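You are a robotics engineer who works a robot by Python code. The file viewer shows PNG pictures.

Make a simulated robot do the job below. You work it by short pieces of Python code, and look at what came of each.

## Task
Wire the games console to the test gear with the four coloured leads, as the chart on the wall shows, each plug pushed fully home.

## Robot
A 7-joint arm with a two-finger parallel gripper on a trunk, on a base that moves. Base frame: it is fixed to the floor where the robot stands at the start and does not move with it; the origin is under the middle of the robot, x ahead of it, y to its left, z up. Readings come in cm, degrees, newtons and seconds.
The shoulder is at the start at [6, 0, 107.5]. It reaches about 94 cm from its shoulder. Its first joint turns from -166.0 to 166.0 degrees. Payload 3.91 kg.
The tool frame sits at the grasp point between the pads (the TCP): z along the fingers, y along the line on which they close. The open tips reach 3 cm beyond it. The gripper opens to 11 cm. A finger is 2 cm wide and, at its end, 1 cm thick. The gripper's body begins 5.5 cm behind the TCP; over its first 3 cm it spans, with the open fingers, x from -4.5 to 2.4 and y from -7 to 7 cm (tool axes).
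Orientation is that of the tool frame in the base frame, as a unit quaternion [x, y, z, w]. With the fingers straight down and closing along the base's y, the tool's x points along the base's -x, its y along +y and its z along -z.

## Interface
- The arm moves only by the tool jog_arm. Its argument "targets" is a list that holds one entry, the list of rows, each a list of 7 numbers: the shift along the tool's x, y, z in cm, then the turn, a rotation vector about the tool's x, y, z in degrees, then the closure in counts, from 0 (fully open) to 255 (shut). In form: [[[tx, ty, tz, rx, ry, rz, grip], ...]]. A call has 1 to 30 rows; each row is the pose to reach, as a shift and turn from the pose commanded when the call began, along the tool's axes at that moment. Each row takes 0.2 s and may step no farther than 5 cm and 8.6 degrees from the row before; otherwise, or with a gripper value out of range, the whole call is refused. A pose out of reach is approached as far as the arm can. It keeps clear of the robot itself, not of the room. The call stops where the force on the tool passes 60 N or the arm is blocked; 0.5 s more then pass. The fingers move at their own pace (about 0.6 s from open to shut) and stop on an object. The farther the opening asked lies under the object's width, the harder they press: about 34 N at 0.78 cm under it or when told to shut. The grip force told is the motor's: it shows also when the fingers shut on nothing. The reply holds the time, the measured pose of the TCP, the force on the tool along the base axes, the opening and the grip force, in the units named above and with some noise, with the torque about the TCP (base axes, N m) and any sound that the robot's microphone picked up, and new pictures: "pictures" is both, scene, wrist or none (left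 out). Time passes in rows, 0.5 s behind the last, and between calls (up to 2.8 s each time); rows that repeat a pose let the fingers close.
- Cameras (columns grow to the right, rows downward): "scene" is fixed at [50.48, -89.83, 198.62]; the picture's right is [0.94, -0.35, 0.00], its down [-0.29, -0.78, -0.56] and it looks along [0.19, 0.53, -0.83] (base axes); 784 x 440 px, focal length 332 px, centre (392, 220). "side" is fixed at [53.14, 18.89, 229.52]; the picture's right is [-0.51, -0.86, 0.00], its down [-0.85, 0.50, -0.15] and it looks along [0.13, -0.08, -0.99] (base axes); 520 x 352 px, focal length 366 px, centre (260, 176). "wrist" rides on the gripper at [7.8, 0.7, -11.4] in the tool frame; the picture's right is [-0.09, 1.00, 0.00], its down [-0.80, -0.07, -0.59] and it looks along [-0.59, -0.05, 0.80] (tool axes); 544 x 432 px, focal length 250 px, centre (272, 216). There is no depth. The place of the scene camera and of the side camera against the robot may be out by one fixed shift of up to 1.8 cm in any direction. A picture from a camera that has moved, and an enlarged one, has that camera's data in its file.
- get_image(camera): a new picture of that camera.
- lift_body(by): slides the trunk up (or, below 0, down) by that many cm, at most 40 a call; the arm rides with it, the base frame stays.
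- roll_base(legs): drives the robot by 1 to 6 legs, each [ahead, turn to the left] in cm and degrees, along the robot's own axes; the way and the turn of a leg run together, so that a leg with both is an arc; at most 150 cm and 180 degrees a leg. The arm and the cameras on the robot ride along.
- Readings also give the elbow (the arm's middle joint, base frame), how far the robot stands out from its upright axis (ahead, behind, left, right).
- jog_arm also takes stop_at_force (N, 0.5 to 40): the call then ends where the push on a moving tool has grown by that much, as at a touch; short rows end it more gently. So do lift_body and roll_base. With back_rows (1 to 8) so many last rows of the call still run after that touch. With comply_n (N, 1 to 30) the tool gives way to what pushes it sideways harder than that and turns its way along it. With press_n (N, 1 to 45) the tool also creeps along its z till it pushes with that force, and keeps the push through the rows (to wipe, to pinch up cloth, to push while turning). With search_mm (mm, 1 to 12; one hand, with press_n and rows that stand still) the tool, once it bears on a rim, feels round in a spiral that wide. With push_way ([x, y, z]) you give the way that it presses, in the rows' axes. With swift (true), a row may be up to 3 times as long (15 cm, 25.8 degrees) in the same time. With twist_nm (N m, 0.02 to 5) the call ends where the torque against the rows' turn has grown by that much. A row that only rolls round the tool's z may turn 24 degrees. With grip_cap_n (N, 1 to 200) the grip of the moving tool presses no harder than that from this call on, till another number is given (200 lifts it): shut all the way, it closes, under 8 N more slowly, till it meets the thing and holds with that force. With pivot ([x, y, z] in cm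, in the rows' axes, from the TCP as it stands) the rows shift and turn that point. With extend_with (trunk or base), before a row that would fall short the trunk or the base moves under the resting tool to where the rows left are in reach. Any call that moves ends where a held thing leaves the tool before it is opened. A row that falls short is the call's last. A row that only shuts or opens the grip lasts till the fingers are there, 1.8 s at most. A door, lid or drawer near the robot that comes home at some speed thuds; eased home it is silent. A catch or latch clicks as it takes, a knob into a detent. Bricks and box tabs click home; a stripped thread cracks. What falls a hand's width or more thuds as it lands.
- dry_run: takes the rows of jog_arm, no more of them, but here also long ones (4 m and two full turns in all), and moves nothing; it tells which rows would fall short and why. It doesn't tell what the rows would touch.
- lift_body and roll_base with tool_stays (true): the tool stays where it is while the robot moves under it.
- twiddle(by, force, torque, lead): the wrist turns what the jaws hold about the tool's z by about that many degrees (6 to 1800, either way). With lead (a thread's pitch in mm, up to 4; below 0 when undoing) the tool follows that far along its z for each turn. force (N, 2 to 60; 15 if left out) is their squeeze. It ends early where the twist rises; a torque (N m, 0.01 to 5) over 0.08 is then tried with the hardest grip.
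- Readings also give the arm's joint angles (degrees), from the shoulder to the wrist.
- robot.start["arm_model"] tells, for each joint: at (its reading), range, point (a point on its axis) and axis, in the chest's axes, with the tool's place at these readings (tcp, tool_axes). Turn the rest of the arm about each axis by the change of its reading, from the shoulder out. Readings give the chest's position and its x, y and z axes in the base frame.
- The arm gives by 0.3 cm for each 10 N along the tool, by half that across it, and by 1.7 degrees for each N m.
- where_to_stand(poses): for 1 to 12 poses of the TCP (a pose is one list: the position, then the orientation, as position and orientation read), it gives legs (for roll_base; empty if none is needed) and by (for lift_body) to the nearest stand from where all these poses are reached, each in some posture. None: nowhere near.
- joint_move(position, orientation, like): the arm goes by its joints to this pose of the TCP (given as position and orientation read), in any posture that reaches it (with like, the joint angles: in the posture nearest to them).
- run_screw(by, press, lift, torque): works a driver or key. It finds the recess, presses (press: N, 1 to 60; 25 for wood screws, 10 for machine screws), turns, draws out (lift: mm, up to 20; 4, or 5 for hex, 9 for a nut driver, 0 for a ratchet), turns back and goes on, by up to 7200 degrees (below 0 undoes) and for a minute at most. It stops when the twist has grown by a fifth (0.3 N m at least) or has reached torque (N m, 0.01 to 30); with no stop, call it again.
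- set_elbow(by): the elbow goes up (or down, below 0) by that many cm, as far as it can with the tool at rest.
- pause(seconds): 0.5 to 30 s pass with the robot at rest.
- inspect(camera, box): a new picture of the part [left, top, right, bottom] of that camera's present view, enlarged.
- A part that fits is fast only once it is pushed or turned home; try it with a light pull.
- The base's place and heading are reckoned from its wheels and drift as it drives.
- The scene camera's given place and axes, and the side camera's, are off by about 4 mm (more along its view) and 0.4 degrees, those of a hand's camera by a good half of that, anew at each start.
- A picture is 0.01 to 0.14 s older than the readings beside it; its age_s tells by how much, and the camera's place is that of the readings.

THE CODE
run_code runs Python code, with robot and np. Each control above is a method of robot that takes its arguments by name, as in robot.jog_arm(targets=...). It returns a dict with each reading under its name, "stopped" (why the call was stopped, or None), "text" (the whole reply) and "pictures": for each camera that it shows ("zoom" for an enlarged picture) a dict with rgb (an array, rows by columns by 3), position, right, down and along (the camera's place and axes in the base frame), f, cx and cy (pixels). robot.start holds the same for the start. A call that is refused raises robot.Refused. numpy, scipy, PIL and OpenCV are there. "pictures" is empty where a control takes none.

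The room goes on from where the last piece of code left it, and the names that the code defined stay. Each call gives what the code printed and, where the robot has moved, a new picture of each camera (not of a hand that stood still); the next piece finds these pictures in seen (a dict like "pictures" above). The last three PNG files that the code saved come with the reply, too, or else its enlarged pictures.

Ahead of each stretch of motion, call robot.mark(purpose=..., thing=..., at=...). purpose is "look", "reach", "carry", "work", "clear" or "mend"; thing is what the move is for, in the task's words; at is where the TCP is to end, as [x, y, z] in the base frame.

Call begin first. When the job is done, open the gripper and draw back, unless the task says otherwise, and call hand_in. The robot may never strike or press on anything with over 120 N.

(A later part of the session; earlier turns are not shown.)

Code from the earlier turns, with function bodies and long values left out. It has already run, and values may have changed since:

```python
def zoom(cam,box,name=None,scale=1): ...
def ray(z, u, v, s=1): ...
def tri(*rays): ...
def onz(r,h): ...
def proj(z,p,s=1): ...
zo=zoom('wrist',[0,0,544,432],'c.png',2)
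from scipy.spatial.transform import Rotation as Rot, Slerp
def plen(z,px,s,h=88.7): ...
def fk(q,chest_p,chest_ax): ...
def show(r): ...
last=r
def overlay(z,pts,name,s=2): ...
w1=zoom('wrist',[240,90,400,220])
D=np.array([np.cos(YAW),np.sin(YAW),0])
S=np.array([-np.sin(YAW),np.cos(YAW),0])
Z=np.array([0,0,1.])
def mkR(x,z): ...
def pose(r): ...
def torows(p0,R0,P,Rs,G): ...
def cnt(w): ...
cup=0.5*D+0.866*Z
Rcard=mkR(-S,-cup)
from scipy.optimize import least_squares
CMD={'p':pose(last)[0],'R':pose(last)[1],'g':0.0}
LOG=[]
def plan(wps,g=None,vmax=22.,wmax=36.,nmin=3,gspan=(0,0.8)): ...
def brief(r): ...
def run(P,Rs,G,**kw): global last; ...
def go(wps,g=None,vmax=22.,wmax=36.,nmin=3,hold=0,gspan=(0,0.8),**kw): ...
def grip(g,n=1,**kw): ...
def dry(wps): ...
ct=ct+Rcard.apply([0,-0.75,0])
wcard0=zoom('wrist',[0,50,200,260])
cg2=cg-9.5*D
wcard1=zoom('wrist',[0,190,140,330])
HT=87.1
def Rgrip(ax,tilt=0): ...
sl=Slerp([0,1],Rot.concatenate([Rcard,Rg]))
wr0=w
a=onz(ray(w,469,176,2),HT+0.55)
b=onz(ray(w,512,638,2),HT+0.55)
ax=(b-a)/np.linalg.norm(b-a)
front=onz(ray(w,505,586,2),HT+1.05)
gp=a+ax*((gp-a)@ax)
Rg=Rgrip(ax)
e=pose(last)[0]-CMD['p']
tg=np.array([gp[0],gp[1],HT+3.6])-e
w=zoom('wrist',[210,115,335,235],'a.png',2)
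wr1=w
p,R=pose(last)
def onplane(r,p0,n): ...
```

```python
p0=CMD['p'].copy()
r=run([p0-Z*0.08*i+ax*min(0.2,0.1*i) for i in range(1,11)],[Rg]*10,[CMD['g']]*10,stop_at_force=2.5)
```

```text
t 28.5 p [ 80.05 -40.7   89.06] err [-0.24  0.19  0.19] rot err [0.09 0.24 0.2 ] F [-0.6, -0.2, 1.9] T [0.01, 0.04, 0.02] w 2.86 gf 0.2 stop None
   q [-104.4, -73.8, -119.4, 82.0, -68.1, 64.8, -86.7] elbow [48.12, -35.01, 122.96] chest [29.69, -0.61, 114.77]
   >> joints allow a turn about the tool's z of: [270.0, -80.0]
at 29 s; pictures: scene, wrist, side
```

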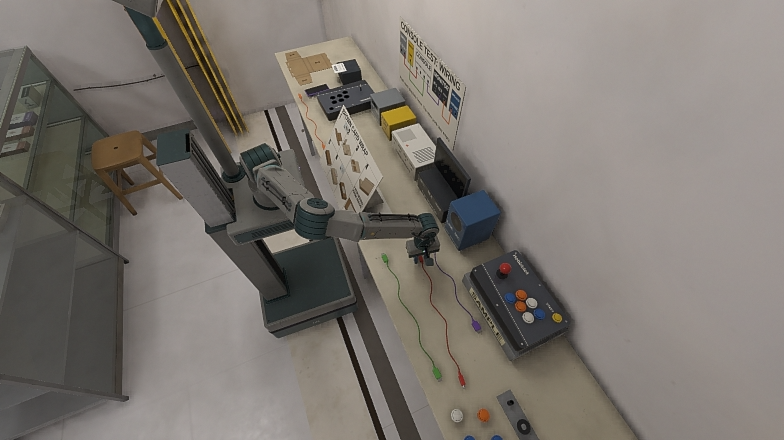

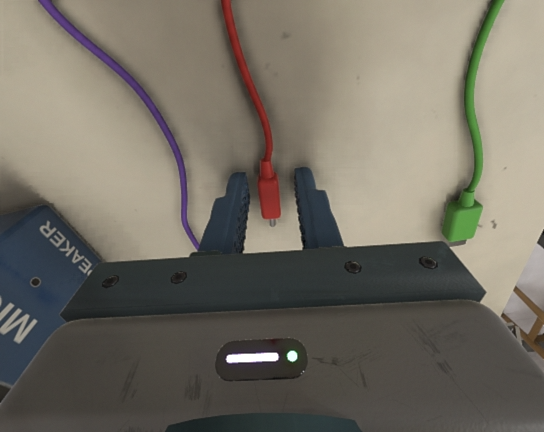

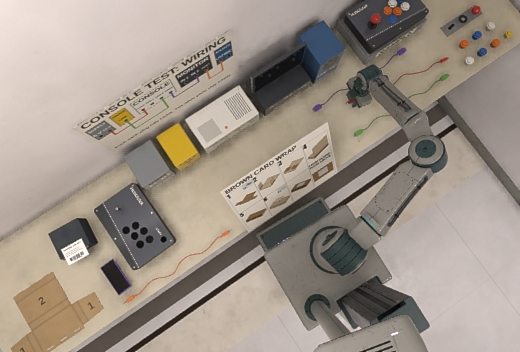

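```python
HT=86.4; ZT=89.06
p0=CMD['p']+Z*0.26
r=run([p0,p0,p0],[Rg]*3,[cnt(2.2),cnt(1.3),255])
wr2=zoom('wrist',[225,150,315,235],'a.png',2)
pr2=pose(last)
print('POWER est',tri(ray(wcard0,267,426),ray(wcard1,150,304)),'PAD1',tri(ray(wcard0,229,356),ray(wcard1,40,195)))
print(tri(ray(wcard1,150,304),(np.array([90.7,17.54,92.93])+[0.05,-1.1,0],Z)))
```

```text
t 29.7 p [ 80.05 -40.64  89.1 ] err [-0.24  0.25 -0.03] rot err [ 0.08 -0.09  0.29] F [0.8, 0.3, -0.3] T [0.03, 0.0, 0.01] w 1.18 gf 32.4 stop None
   q [-104.1, -73.7, -119.3, 82.4, -68.2, 64.5, -86.6] elbow [47.59, -34.86, 123.23] chest [29.71, -0.62, 114.77]
   >> mean force: [0.07, -0.18, 0.02]
   >> joints allow a turn about the tool's z of: [270.0, -80.0]
POWER est (array([91.67, 17.75, 90.05]), [np.float64(0.10041147297908483), np.float64(0.10041147297908223)]) PAD1 (array([91.63, 11.3 , 90.99]), [np.float64(0.04436365441172204), np.float64(0.044363654411729535)])
(array([90.77, 16.43, 91.98]), [np.float64(0.020810505234411983), np.float64(0.0208105052344307)])
at 30 s; pictures: scene, wrist, side, a.png
```

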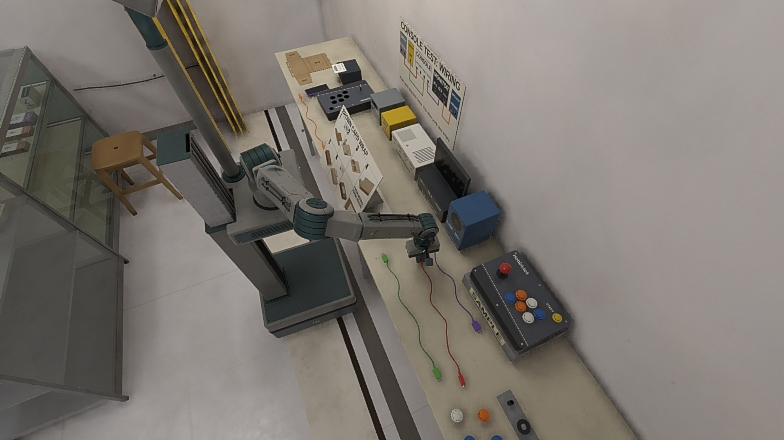

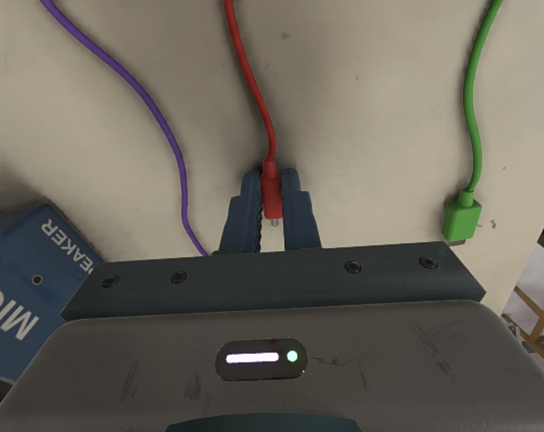

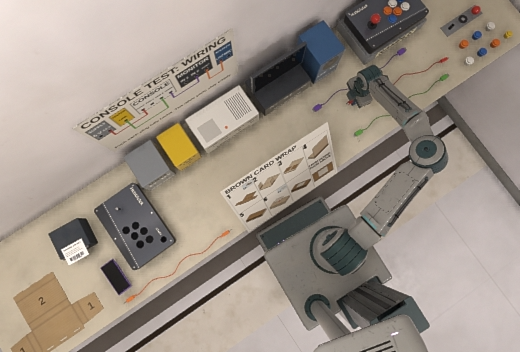

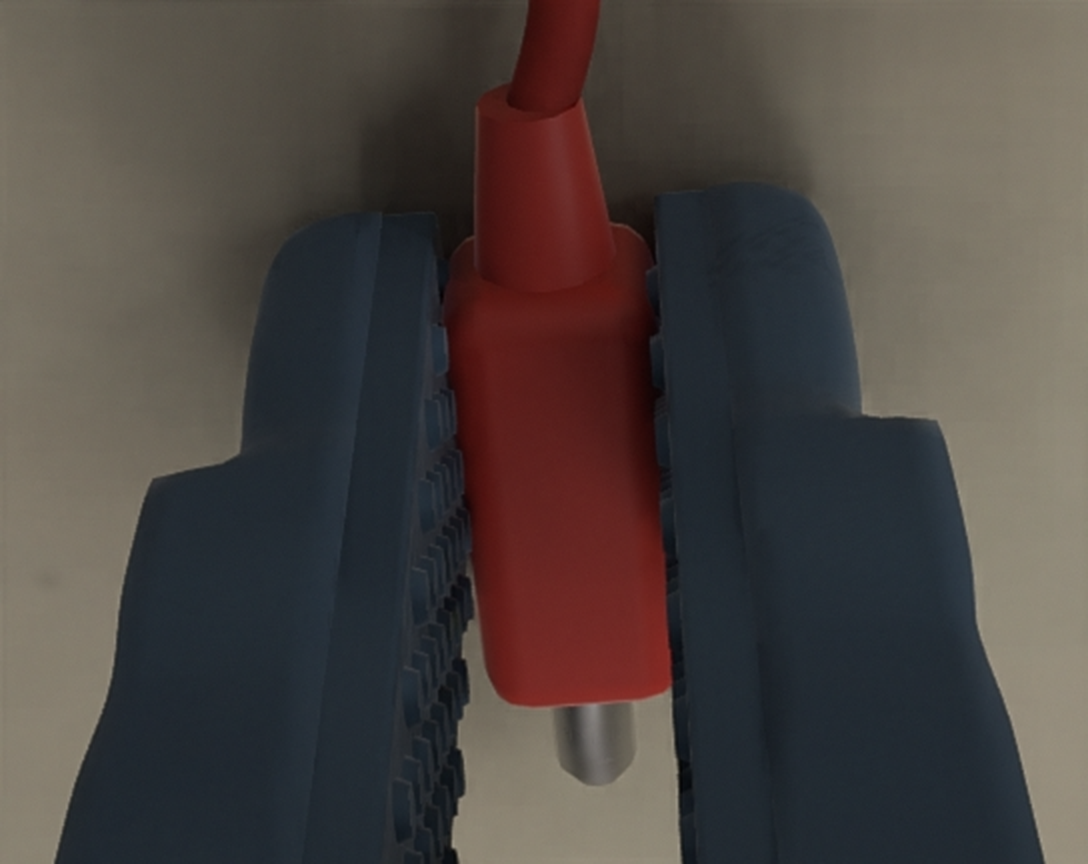

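```python
RD=Rgrip(D)
dry([([84,-20,96],Rg),([86,17,95],RD),([89.3,17.1,93.1],RD),([87.8,37.8,93.1],RD)])
print(robot.where_to_stand(poses=[[87.8,37.8,93.1,*RD.as_quat()],[85,-44,89.1,*Rgrip(-S).as_quat()]]))
z1_=zoom('scene',[215,170,400,340],'a.png',1.5)
z2_=zoom('side',[210,140,390,262],'b.png',2)
```

```text
would fall short: row 4 (row 4: joint 1, 2 at its end (1 is at the shoulder); short by 13.7 cm and 0.0 degrees; another posture of the arm reaches the last pose; with extend_with the robot looks for a place from which the rows are in reach)
{'stopped': None, 'text': 'legs: []\nby: 0.0', 'legs': [], 'by': 0.0, 'pictures': {}}
at 30 s; pictures: scene, wrist, side, a.png, b.png
```

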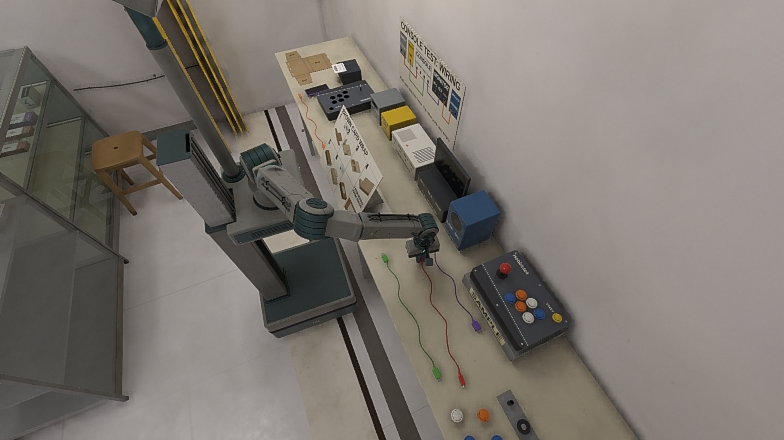

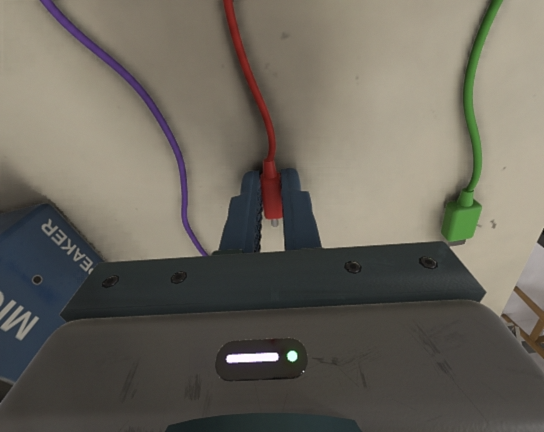

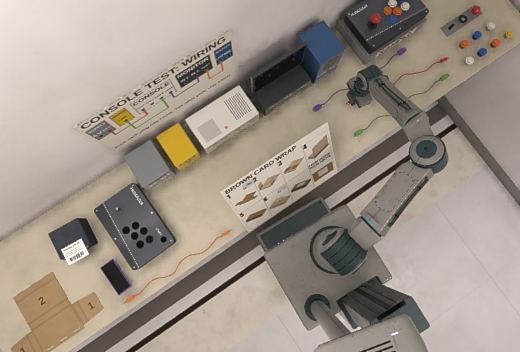

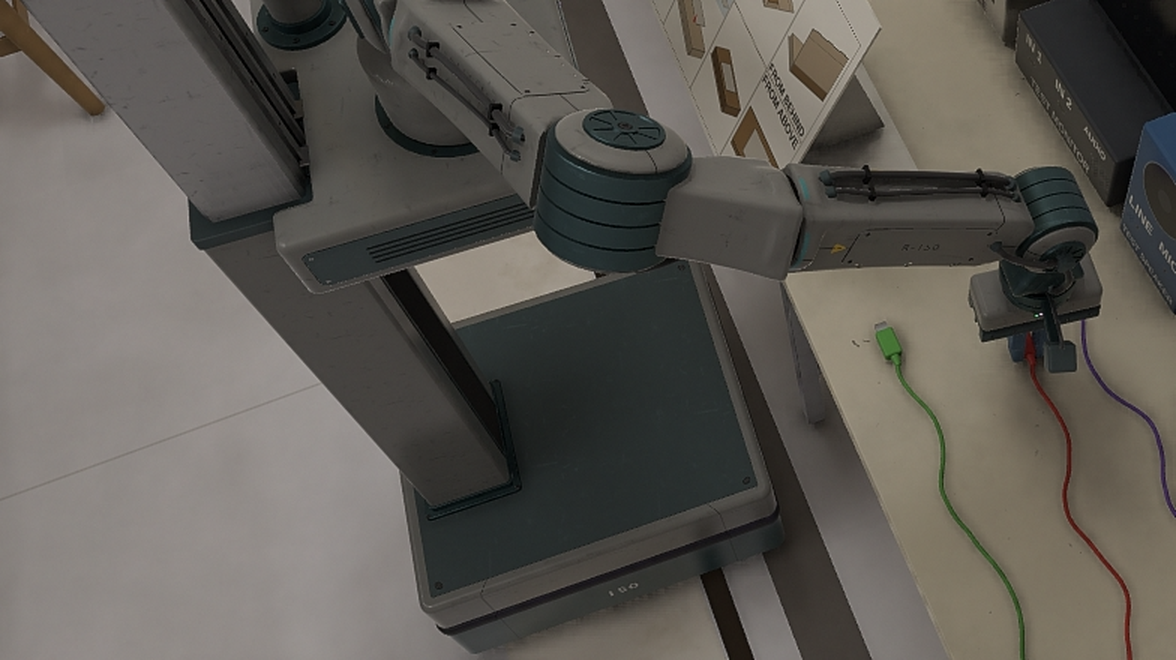

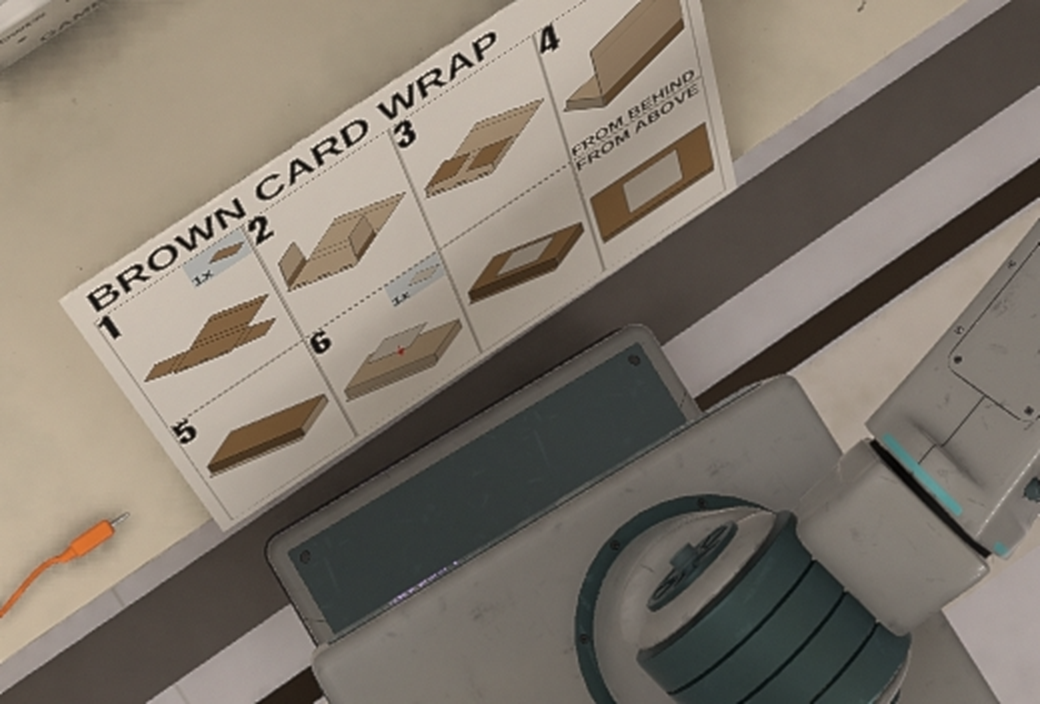

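```python
print('leg',onz(ray(z1_,806,423,1.5),1.5),onz(ray(zo,692,272,2),0),tri(ray(z1_,806,423,1.5),ray(zo,692,272,2)))
print('chest R',onz(ray(z2_,790,377,2),99.5),'L',onz(ray(z2_,313,655,2),99.5))
print('base R',onz(ray(z2_,638,323,2),27),'L',onz(ray(z2_,266,542,2),27))
print('card',onz(ray(z2_,737,190,2),88.4),onz(ray(z2_,224,533,2),88.4),onz(ray(z2_,59,300,2),114.5))
def chest_for(head,base=(29.6,-0.55),z=114.7):
    C=Rot.from_euler('z',head,degrees=True).as_matrix(); return np.array([base[0],base[1],z]),C.T
def ik(p,R,psi,ch,q0):
    def f(q):
        P,Rt=fk(q,*ch); sh,el,wr=P[1],P[3],P[5]
        u=(wr-sh)/np.linalg.norm(wr-sh);up=Z-u*(u@Z);up/=np.linalg.norm(up);rt=np.cross(u,up)
        ps=np.degrees(np.arctan2((el-sh)@rt,(el-sh)@up))
        return np.r_[P[7]-p,(Rot.from_matrix(Rt)*R.inv()).as_rotvec(degrees=True),0.2*(ps-psi)]
    s=least_squares(f,q0);return s.x,fk(s.x,*ch)[0],np.abs(s.fun).max()
cardpts=np.array([ct-9.5*D+S*s-cup*t for s in np.linspace(-21,21,22) for t in (0,5,10)])
def segd(a,b,X):
    t=np.clip((X-a)@(b-a)/((b-a)@(b-a)),0,1);return np.linalg.norm(X-a-t[:,None]*(b-a),axis=1).min()
def clear(P): return [round(float(x),1) for x in (segd(P[1],P[3],cardpts),segd(P[3],P[5],cardpts),segd(P[5],P[7],cardpts))]
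def swivel(r):
    P,_=fk(r['joint angles'],r['chest position'],r['chest axes']); sh,el,wr=P[1],P[3],P[5]
    u=(wr-sh)/np.linalg.norm(wr-sh);up=Z-u*(u@Z);up/=np.linalg.norm(up);rt=np.cross(u,up)
    return np.degrees(np.arctan2((el-sh)@rt,(el-sh)@up)),clear(P)
print([round(swivel(r)[0]) for r in LOG])
tests={'now':([80,-40.6,94],Rg),'mid':([84,-10,96],Rg),'POWER':([89.3,17.1,93.1],RD),'redB':([82,-22,89.1],Rgrip(-S)),'12V':([87.8,37.8,93.1],RD),'gA':([67.5,-36,89.1],Rgrip(S)),'VIDEO':([88,-1,93.1],RD),'IN2':([89,-18,93.1],RD),'pB':([85,-44,89.1],Rgrip(-S)),'oA':([60,29.5,89.1],Rgrip(-S)),'LINE':([91,-34,93],Rgrip(D,22)),'AUDIO':([88,-25,93],Rgrip(D,15))}
for head,psi in ((32,40),(32,55)):
  print(head,psi)
  for k,(p,R) in tests.items():
    q,P,e=ik(np.array(p),R,psi,chest_for(head),np.array(last['joint angles'])*[1,1,1,1,1,1,0]+[10,0,0,0,0,0,0])
    print(k,q.round(),P[3].round(),clear(P),round(e,2))
```

```text
leg [64.1  -0.29  1.5 ] [64.68 -2.24  0.  ] (array([63.38, -2.8 ,  5.13]), [np.float64(0.9042943764266813), np.float64(0.9042943764266843)])
chest R [ 45.75 -12.6   99.5 ] L [46.27 21.27 99.5 ]
base R [ 53.46 -20.36  27.  ] L [53.74 21.09 27.  ]
card [ 57.62 -19.04  88.4 ] [55.47 22.51 88.4 ] [ 70.54  23.26 114.5 ]
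[59, 58, 58, 58, 54, 54, 54, 62, 57, 57, 57, 57]
32 40
now [ -79.  -64. -134.   75.  -47.   61. -100.] [ 50. -29. 129.] [29.8, 18.7, 21.9] 0.0
mid [ -95.  -53. -126.  105.  -54.   53.  -57.] [ 57. -20. 136.] [28.4, 9.2, 10.8] 0.0
POWER [-131.  -59. -131.   92.  -52.   54.   48.] [ 68.  -4. 132.] [19.3, 11.8, 17.5] 0.0
redB [ -87.  -61. -132.   99.  -58.   49.  101.] [ 54. -26. 131.] [27.2, 4.2, 9.2] 0.0
12V [-158.  -65. -135.   73.  -47.   61.   57.] [ 70.  11. 128.] [15.3, 10.9, 22.4] 0.0
gA [ -63.  -59. -132.  104.  -61.   47.  -97.] [ 41. -31. 132.] [34.1, 16.7, 16.2] 0.0
VIDEO [-109.  -57. -130.   99.  -55.   52.   33.] [ 63. -15. 133.] [23.0, 9.9, 15.2] 0.0
IN2 [ -97.  -60. -132.   88.  -51.   56.   10.] [ 59. -22. 131.] [23.9, 8.4, 15.4] 0.0
pB [ -88.  -75. -138.   53.  -45.   65.   63.] [ 56. -28. 122.] [21.7, 16.7, 27.1] 0.0
oA [-150.  -53. -127.  132.  -78.   41.  202.] [ 67.   7. 136.] [22.2, 10.2, 9.9] 0.0
LINE [ -84.  -64. -134.   79.  -43.   36.  -15.] [ 53. -28. 129.] [27.1, 13.5, 17.7] 0.0
AUDIO [ -85.  -59. -131.   94.  -55.   38.    5.] [ 53. -26. 132.] [28.5, 7.6, 10.6] 0.0
32 55
now [ -73.  -71. -119.   75.  -62.   69.  -94.] [ 48. -31. 126.] [30.3, 19.2, 21.9] 0.0
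mid [ -88.  -63. -112.  105.  -66.   63.  -50.] [ 56. -25. 131.] [26.1, 8.1, 10.8] 0.0
POWER [-125.  -67. -117.   92.  -66.   64.   55.] [ 69.  -8. 128.] [15.2, 10.2, 17.5] 0.0
redB [ -80.  -69. -119.   99.  -71.   60.  107.] [ 52. -29. 126.] [27.3, 4.4, 9.2] 0.0
12V [-152.  -72. -120.   73.  -62.   69.   63.] [ 71.   9. 125.] [11.7, 9.7, 22.4] 0.0
gA [ -56.  -68. -118.  104.  -73.   58.  -91.] [ 37. -33. 127.] [34.1, 16.7, 16.2] 0.0
VIDEO [-103.  -66. -116.   99.  -68.   62.   40.] [ 62. -20. 129.] [19.4, 8.2, 15.2] 0.0
IN2 [ -91.  -68. -118.   88.  -65.   65.   16.] [ 57. -26. 127.] [22.5, 6.8, 15.4] 0.0
pB [ -84.  -80. -124.   53.  -60.   71.   68.] [ 54. -30. 119.] [22.4, 17.6, 27.1] 0.0
oA [-142.  -64. -115.  132.  -85.   55.  205.] [ 70.   2. 130.] [16.5, 8.9, 9.9] 0.0
LINE [ -78.  -72. -120.   79.  -62.   44.   -5.] [ 51. -30. 125.] [27.8, 14.0, 17.7] 0.0
AUDIO [ -79.  -68. -117.   94.  -71.   48.   13.] [ 51. -29. 127.] [28.5, 7.6, 10.6] 0.0
at 30 s; pictures: none, as the robot has not moved
```

```python
def Ryaw(deg,tilt=0): return Rgrip([np.cos(np.radians(deg)),np.sin(np.radians(deg))],tilt)
robot.mark(purpose='carry',thing='red lead, plug for console POWER',at=[88,17,93.1])
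r=go([([80.8,-37,94.5],Rg),([83,-26,97.5],Ryaw(80)),([86.5,-13,98],Ryaw(80)),([86.8,3,97.5],Ryaw(70)),([86.5,16.8,96],RD)],vmax=14,wmax=32)
print(swivel(last))
wv0=zoom('wrist',[190,120,360,255],'a.png',2)
```

```text
t 36.2 p [86.24 16.99 95.98] err [-0.26  0.19 -0.02] rot err [-0.01  0.23  0.09] F [-0.1, -0.4, -0.9] T [0.03, 0.01, 0.0] w 1.19 gf 32.2 stop None
   q [-159.2, -60.7, -118.2, 98.2, -61.1, 61.7, 59.3] elbow [68.58, -8.97, 131.64] chest [29.7, -0.44, 114.63]
   >> joints allow a turn about the tool's z of: [120.0, -240.0]
(np.float64(50.60911820617693), [18.3, 12.0, 14.9])
at 36 s; pictures: scene, wrist, side, a.png
```

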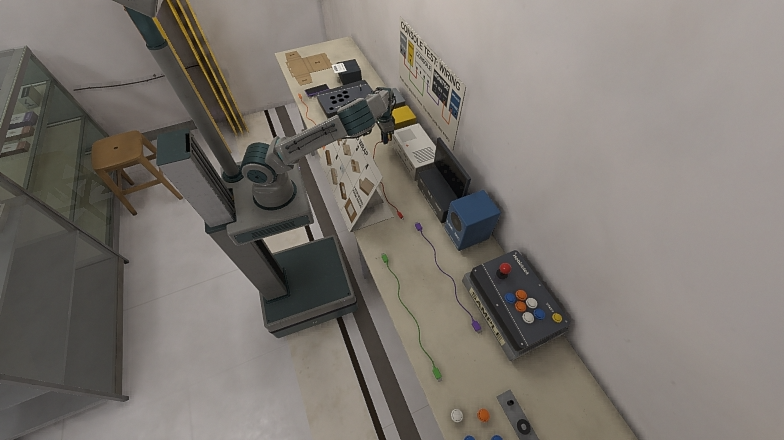

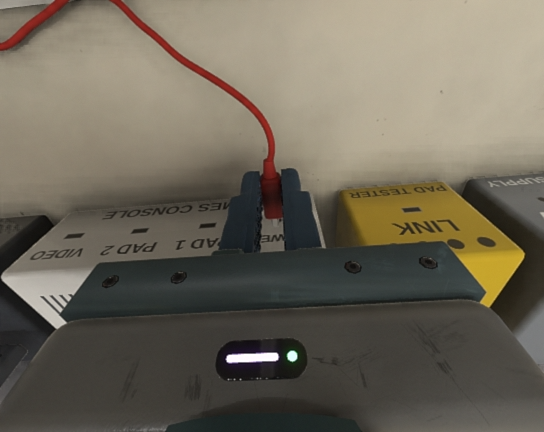

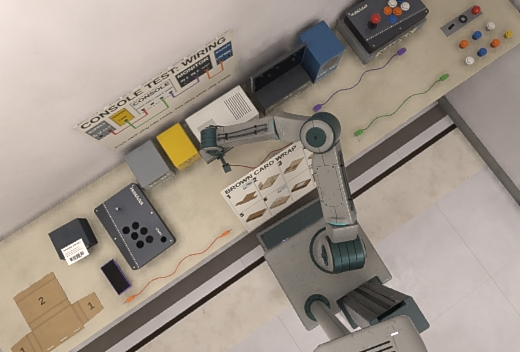

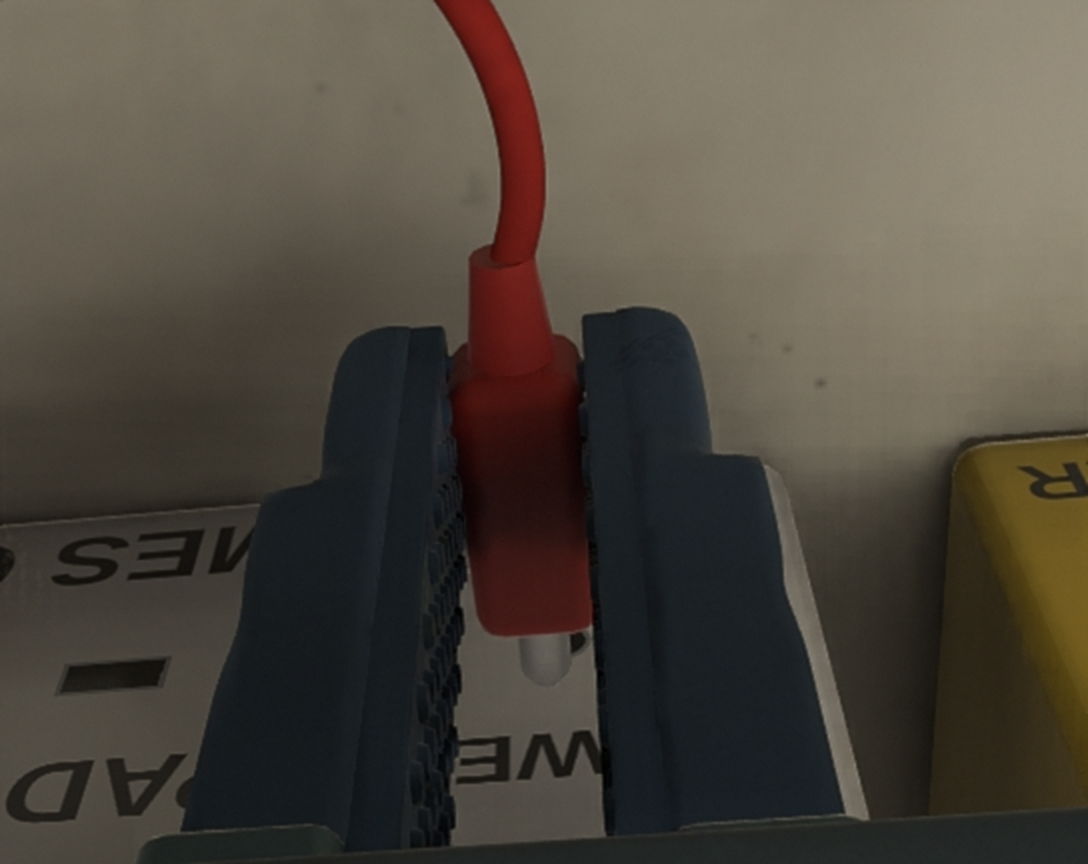

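```python
wv1=zoom('wrist',[40,160,230,300],'a.png',2)
wv2=zoom('wrist',[330,150,500,270],'b.png',2)
z=zoom('scene',[360,130,440,235],'c.png',1.5)
```

```text
at 36 s; pictures: a.png, b.png, c.png
```

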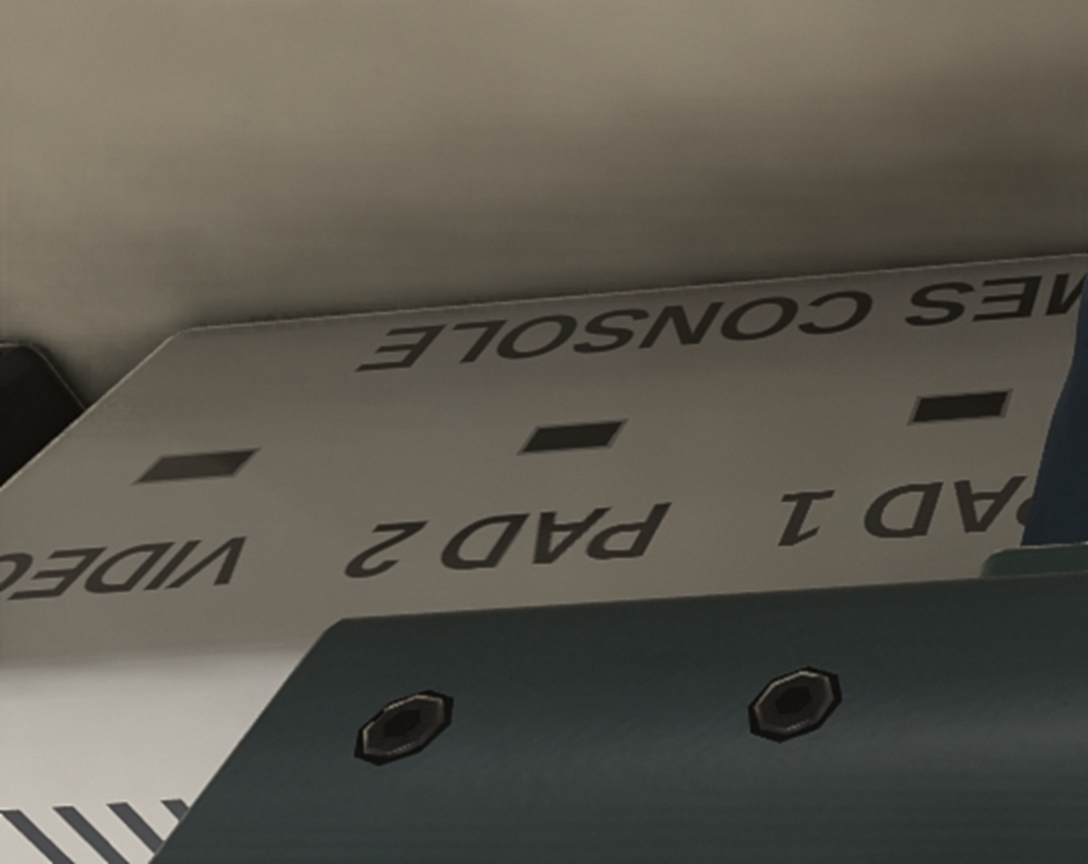

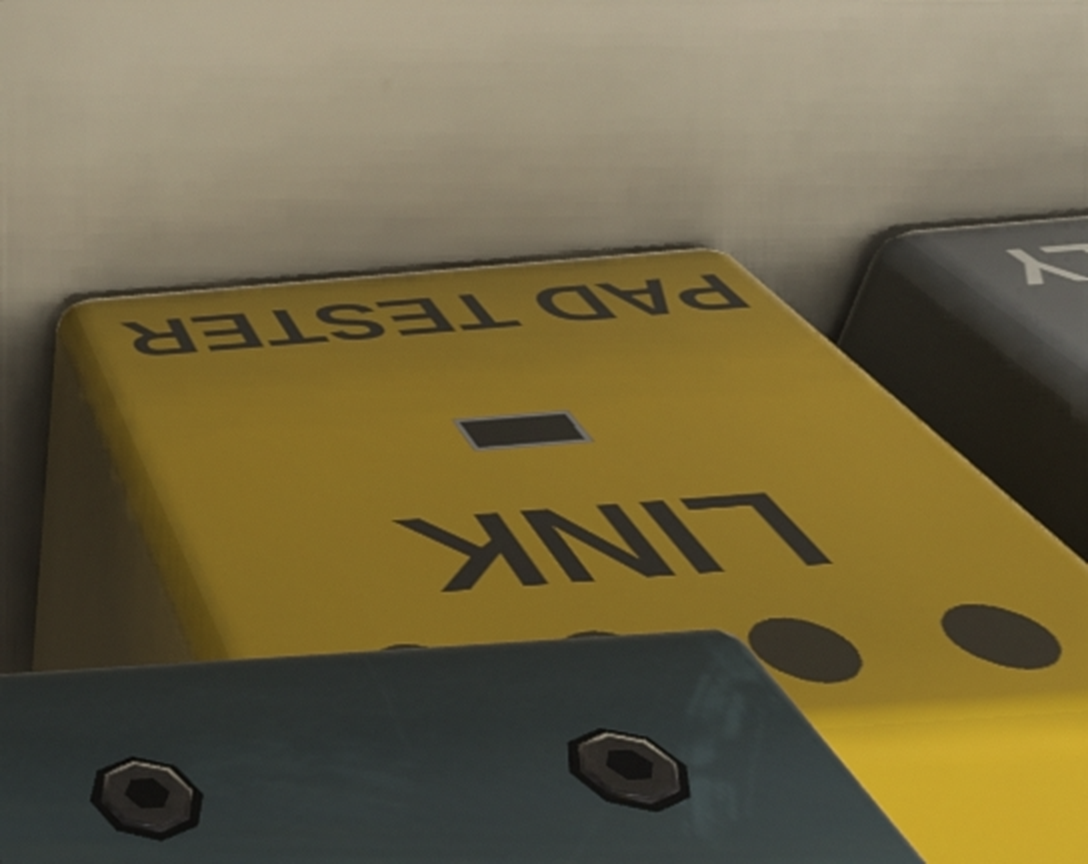

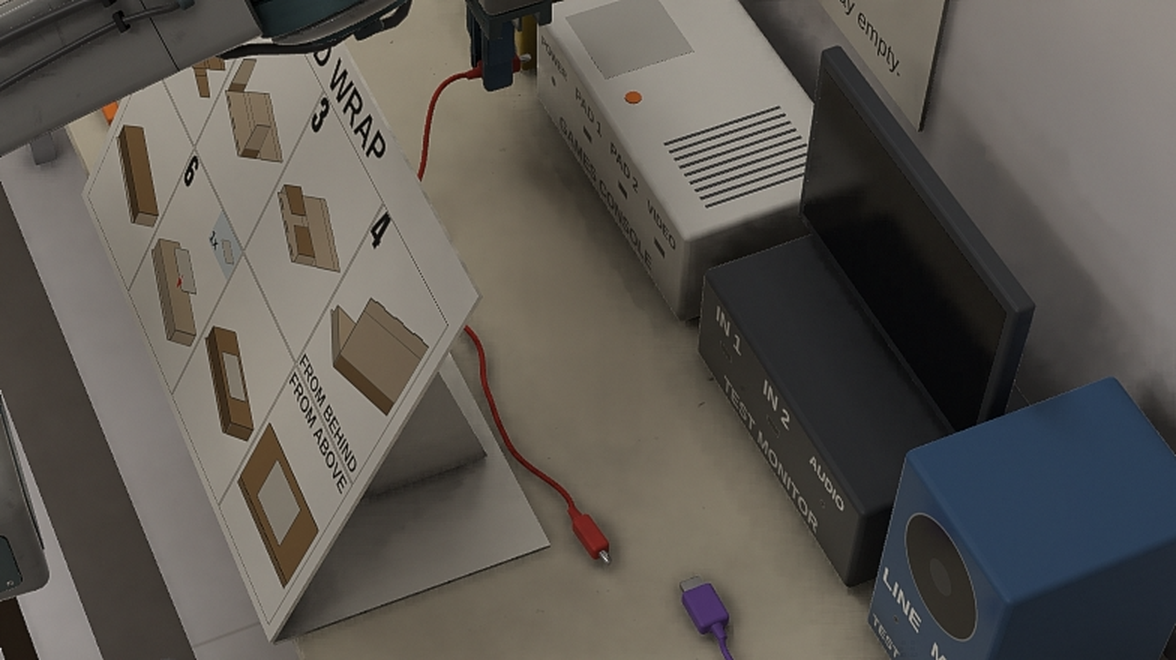

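```python
print('redB',onz(ray(z,590,535,1.5),89.2))
for h in (HT,):
    e1=onz(ray(wv1,200,327,2),h);e2=onz(ray(wv1,1080,255,2),h);e3=onz(ray(wv2,90,298,2),h);e4=onz(ray(wv2,700,248,2),h);e5=onz(ray(wv2,1080,216,2),h)
    print(e1,e2,e3,e4,e5,np.degrees(np.arctan2(-(e2-e1)[0],(e2-e1)[1])),np.degrees(np.arctan2(-(e4-e3)[0],(e4-e3)[1])))
    n=np.cross(e2-e1,Z);n/=np.linalg.norm(n)
    for k,a in {'VIDEO':(wv1,197,466,2),'PAD2':(wv1,573,437,2),'PAD1':(wv1,961,406,2),'POWERedge':(wv0,590,640,2),'c1':(wv1,917,396,2),'c2':(wv1,1013,388,2),'c3':(wv1,1005,416,2),'c4':(wv1,908,424,2)}.items(): print(k,onplane(ray(*a),e1,n))
    n2=np.cross(e4-e3,Z);n2/=np.linalg.norm(n2)
    for k,a in {'LINK':(wv2,523.5,430,2),'c1':(wv2,453,419,2),'c2':(wv2,571,410,2),'c3':(wv2,595,441,2),'c4':(wv2,473,451,2)}.items(): print(k,onplane(ray(*a),e3,n2))
print('PAD1',tri(ray(wv1,961,406,2),ray(wcard1,40,195),ray(wcard0,229,356)))
print('PAD2',tri(ray(wv1,573,437,2),ray(wcard0,174,263)))
print('VIDEO',tri(ray(wv1,197,466,2),ray(wcard0,98,133)))
# plug in tool frame
p,R=pr2
def intool(z,u,v,tz,pr,s=2):
    p,R=pr; return R.inv().apply(onplane(ray(z,u,v,s),p+R.apply([0,0,tz]),R.apply([0,0,1]))-p)
print('tip L,R',intool(wr2,556,745,2.1,pr2),intool(wr2,635,740,2.1,pr2),'end top',intool(wr2,598,785,1.93,pr2),'front top',intool(wr2,585,704,1.55,pr2),'boot',intool(wr2,530,100,2.1,pr2))
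```

```text
redB [ 80.27 -18.69  89.2 ]
[92.68 -3.54 86.4 ] [91.68 12.44 86.4 ] [90.91 23.72 86.4 ] [90.36 32.6  86.4 ] [90.01 37.95 86.4 ] 3.5649568032928887 3.566268024242171
VIDEO [92.51 -0.86 90.5 ]
PAD2 [92.13  5.16 90.49]
PAD1 [91.76 11.19 90.45]
POWERedge [91.36 17.62 90.48]
c1 [91.81 10.44 90.11]
c2 [91.71 11.93 90.1 ]
c3 [91.71 11.93 90.78]
c4 [91.8  10.46 90.79]
LINK [90.63 28.27 90.5 ]
c1 [90.67 27.53 90.15]
c2 [90.58 29.03 90.15]
c3 [90.58 29.   90.85]
c4 [90.68 27.49 90.86]
PAD1 (array([91.62, 11.35, 90.83]), [np.float64(0.1299773273589412), np.float64(0.07586555153509457), np.float64(0.08635918773047241)])
PAD2 (array([91.92,  5.42, 90.82]), [np.float64(0.05562995517761688), np.float64(0.05562995517758278)])
VIDEO (array([92.38, -0.79, 90.57]), [np.float64(0.06469266737642905), np.float64(0.06469266737642813)])
tip L,R [-2.63 -0.31  2.1 ] [-2.64  0.23  2.1 ] end top [-2.87 -0.04  1.93] front top [-1.89 -0.05  1.55] boot [ 2.   -0.03  2.1 ]
at 36 s; pictures: none, as the robot has not moved
```

```python
YAW=np.radians(3.45)
D=np.array([np.cos(YAW),np.sin(YAW),0]);S=np.array([-np.sin(YAW),np.cos(YAW),0]);RD=Rgrip(D)
PORT={'POWER':np.array([91.3,17.25,90.65])}
E=np.array([-0.23,0.19,0.0]); ER=Rot.from_rotvec([0.0,0.15,0.15],degrees=True)
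def cmd_for(tipw,tipt,R): return (np.array(tipw)-R.apply(tipt)-E, ER.inv()*R)
tipt=np.array([-2.87,-0.04,2.1])
r=go([cmd_for(PORT['POWER']-0.6*D,tipt,RD)],vmax=6)
def look(port,wbox=[228,180,318,252]):
    w=zoom('wrist',wbox,'a.png',2)
    u,v=proj(robot.start['pictures']['scene'],np.array(port)+[-0.3,0.6,2.0])
    s=zoom('scene',[u-30,v-17,u+30,v+17],'b.png',1.5)
    return w,s
w,s=look(PORT['POWER'])
wv3=zoom('wrist',[0,160,230,300],'c.png',2)
```

```text
t 37.7 p [87.68 17.14 92.72] err [-0.38  0.25 -0.03] rot err [ 0.    0.04 -0.09] F [0.1, -0.7, -0.5] T [-0.05, 0.05, -0.02] w 1.18 gf 32.9 stop None
   q [-161.1, -64.4, -120.9, 95.1, -63.7, 60.2, 58.9] elbow [69.76, -8.62, 129.11] chest [29.71, -0.45, 114.63]
   >> joints allow a turn about the tool's z of: [110.0, -230.0]
at 38 s; pictures: scene, wrist, side, a.png, b.png, c.png
```

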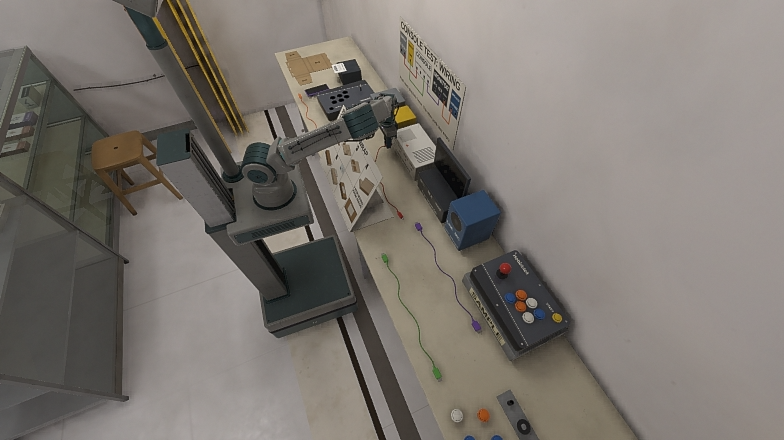

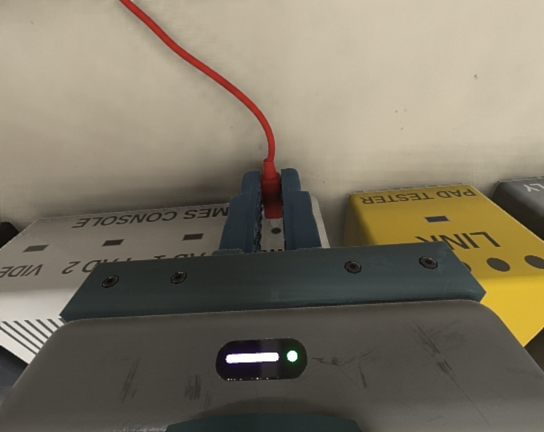

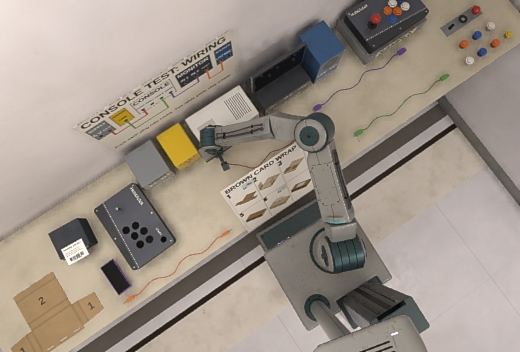

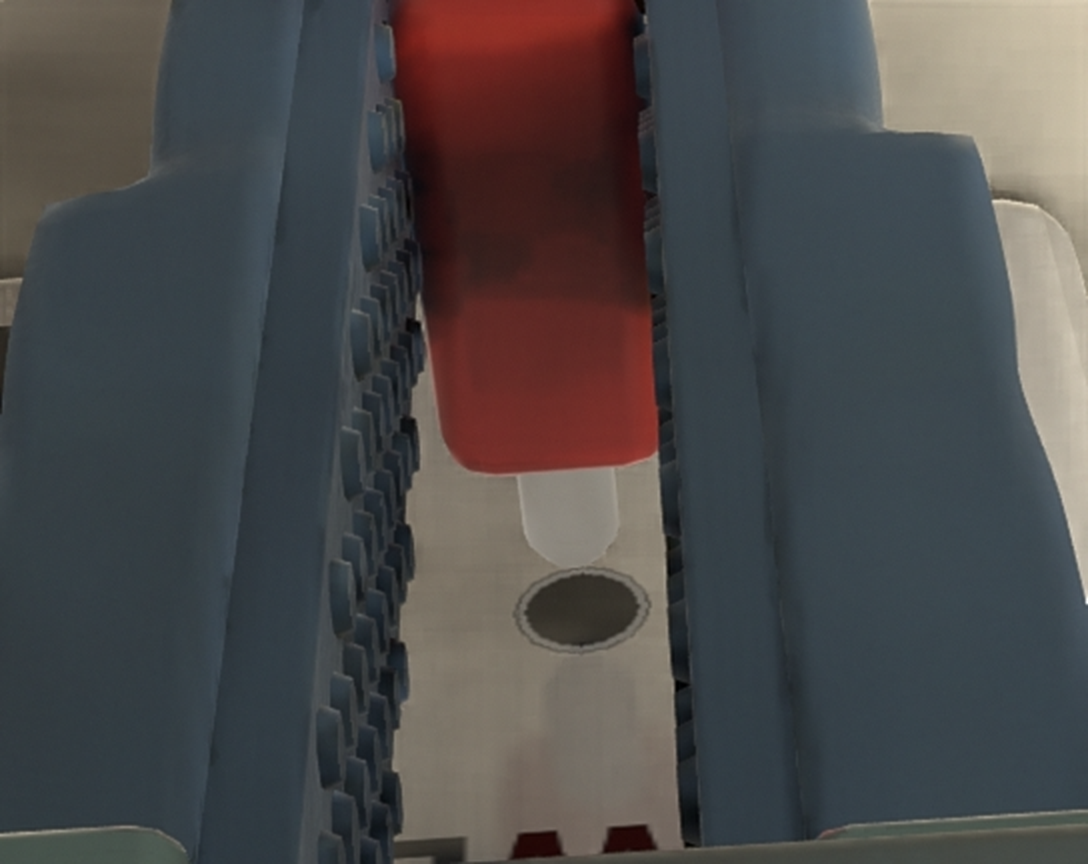

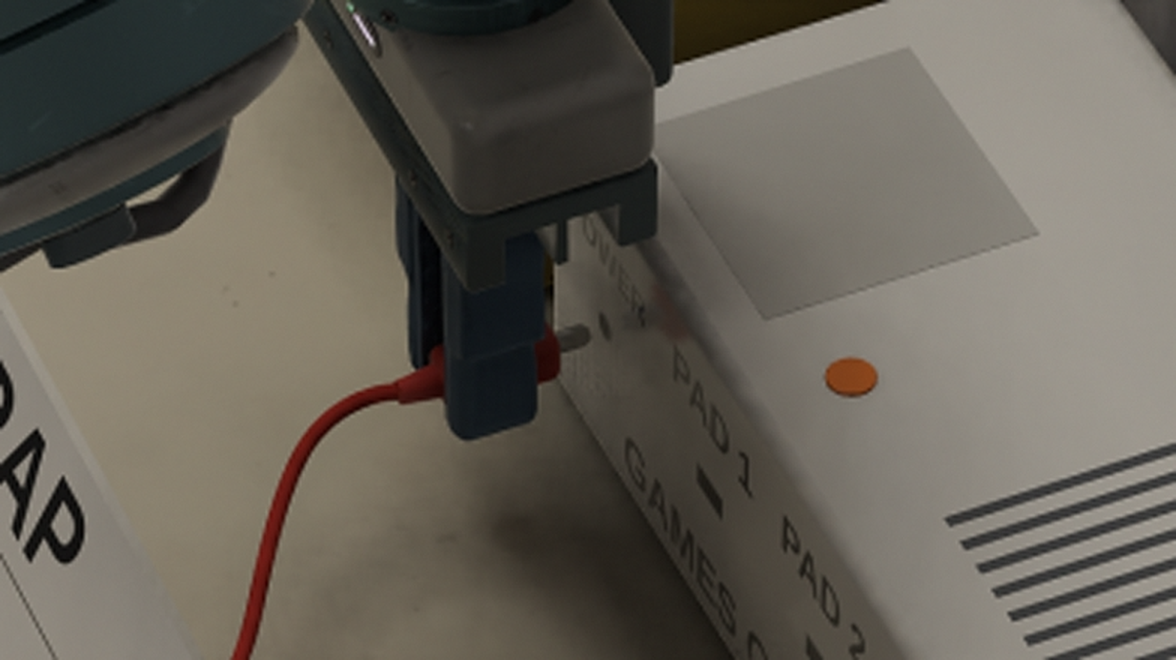

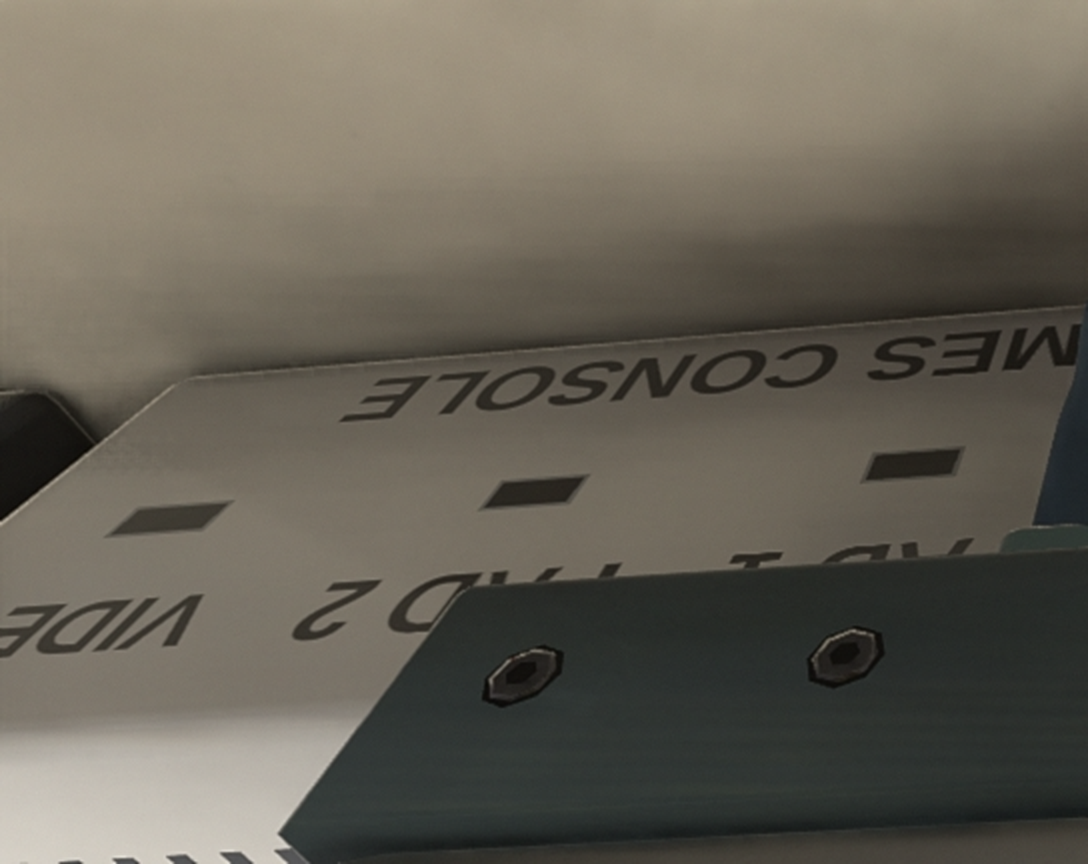

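```python
def reloff(w,s,tipw,portw,tips,ports,tz):
    p,R=pose(last)
    T=onplane(ray(w,*tipw,2),p+R.apply([0,0,tz]),R.apply([0,0,1]))
    o,d=ray(s,*tips,1.5); dist=np.linalg.norm(T-o); o2=T-d*dist
    Pp,res=tri(ray(w,*portw,2),(o2,ray(s,*ports,1.5)[1]))
    v=Pp-T
    print('tip',T,'tool',R.inv().apply(T-p),'port',Pp,'res',np.array(res),'offset D,S,Z',np.array([v@D,v@S,v@Z]),'scene shift',o2-o)
    return T,Pp
T,Pp=reloff(w,s,(572,546),(582,609),(587,334),(604.5,326),2.1)
for k,a,b in [('VIDEO',(197,466),(170,518)),('PAD2',(573,437),(535,492)),('PAD1',(961,406),(912,465))]: print(k,tri(ray(wv1,*a,2),ray(wv3,*b,2)))
e1=onz(ray(wv3,200,377,2),HT);e2=onz(ray(wv3,1075,307,2),HT);n=np.cross(e2-e1,Z);n/=np.linalg.norm(n);print(e1,e2,onplane(ray(w,582,609,2),e1,n))
```

```text
tip [90.84 17.23 90.63] tool [-3.16 -0.09  2.1 ] port [91.3  17.28 90.68] res [0.01 0.01] offset D,S,Z [0.46 0.02 0.05] scene shift [-0.35 -1.22 -1.35]
VIDEO (array([91.92, -0.12, 91.19]), [np.float64(0.009672961972989714), np.float64(0.009672961972958796)])
PAD2 (array([91.63,  5.61, 91.11]), [np.float64(0.0031869488535356803), np.float64(0.0031869488535399286)])
PAD1 (array([91.08, 11.51, 91.33]), [np.float64(0.015693382789226825), np.float64(0.01569338278922944)])
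[92.71 -3.73 86.4 ] [91.68 13.12 86.4 ] [91.42 17.28 90.51]
at 38 s; pictures: none, as the robot has not moved
```

```python
c0=robot.start['pictures']['wrist'];p_,R_=pose(robot.start)
CT=R_.inv().apply(c0['position']-p_); CR=R_.inv()*Rot.from_matrix(np.c_[c0['right'],c0['down'],c0['along']])
print(CT)
def tpose(z):
    R=Rot.from_matrix(np.c_[z['right'],z['down'],z['along']])*CR.inv(); return z['position']-R.apply(CT),R
print(tpose(w)[0],tpose(wv3)[0],CMD['p'],tpose(wr2)[0],pr2[0])
def reloff(w,s,tipw,portw,tips,ports,tz):
    p,R=tpose(w)
    T=onplane(ray(w,*tipw,2),p+R.apply([0,0,tz]),R.apply([0,0,1]))
    o,d=ray(s,*tips,1.5); dist=np.linalg.norm(T-o); o2=T-d*dist
    Pp,res=tri(ray(w,*portw,2),(o2,ray(s,*ports,1.5)[1]))
    v=Pp-T
    print('tip',T,'tool',R.inv().apply(T-p),'port',Pp,'res',np.array(res),'offset D,S,Z',np.array([v@D,v@S,v@Z]),'scene shift',o2-o)
    return T,Pp
PORT['POWER']=Pp
p0=CMD['p']+0.02*S+0.04*Z
robot.mark(purpose='work',thing='red lead, plug into console POWER',at=list(p0+1.5*D))
n=14
r=run([p0+D*0.12*i for i in range(1,n+1)],[CMD['R']]*n,[255]*n,stop_at_force=9)
w,s=look(PORT['POWER']);print(tpose(w)[0])
```

```text
[  7.77   0.75 -11.44]
[87.69 17.06 92.91] [87.69 17.06 92.91] [88.06 16.89 92.75] [ 80.08 -40.77  89.07] [ 80.05 -40.64  89.1 ]
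t 40.5 p [88.5  17.19 92.86] err [-1.24  0.18  0.07] rot err [-0.24  0.49 -0.21] F [-1.6, 0.0, 0.6] T [0.01, -0.02, 0.01] w 1.18 gf 32.5 stop stopped in row 11: the force on the tool changed by as much as was asked; the commanded pose now lies on the row's line, as far along as the tool got
   q [-161.8, -65.3, -120.8, 92.6, -63.1, 61.6, 57.3] elbow [69.81, -8.15, 128.5] chest [29.67, -0.44, 114.63]
   >> joints allow a turn about the tool's z of: [110.0, -230.0]
   >> stopped in row 11: the force on the tool changed by as much as was asked; the commanded pose now lies on the row's line, as far along as the tool got
[88.8  17.03 92.86]
at 40 s; pictures: scene, wrist, side, a.png, b.png
```

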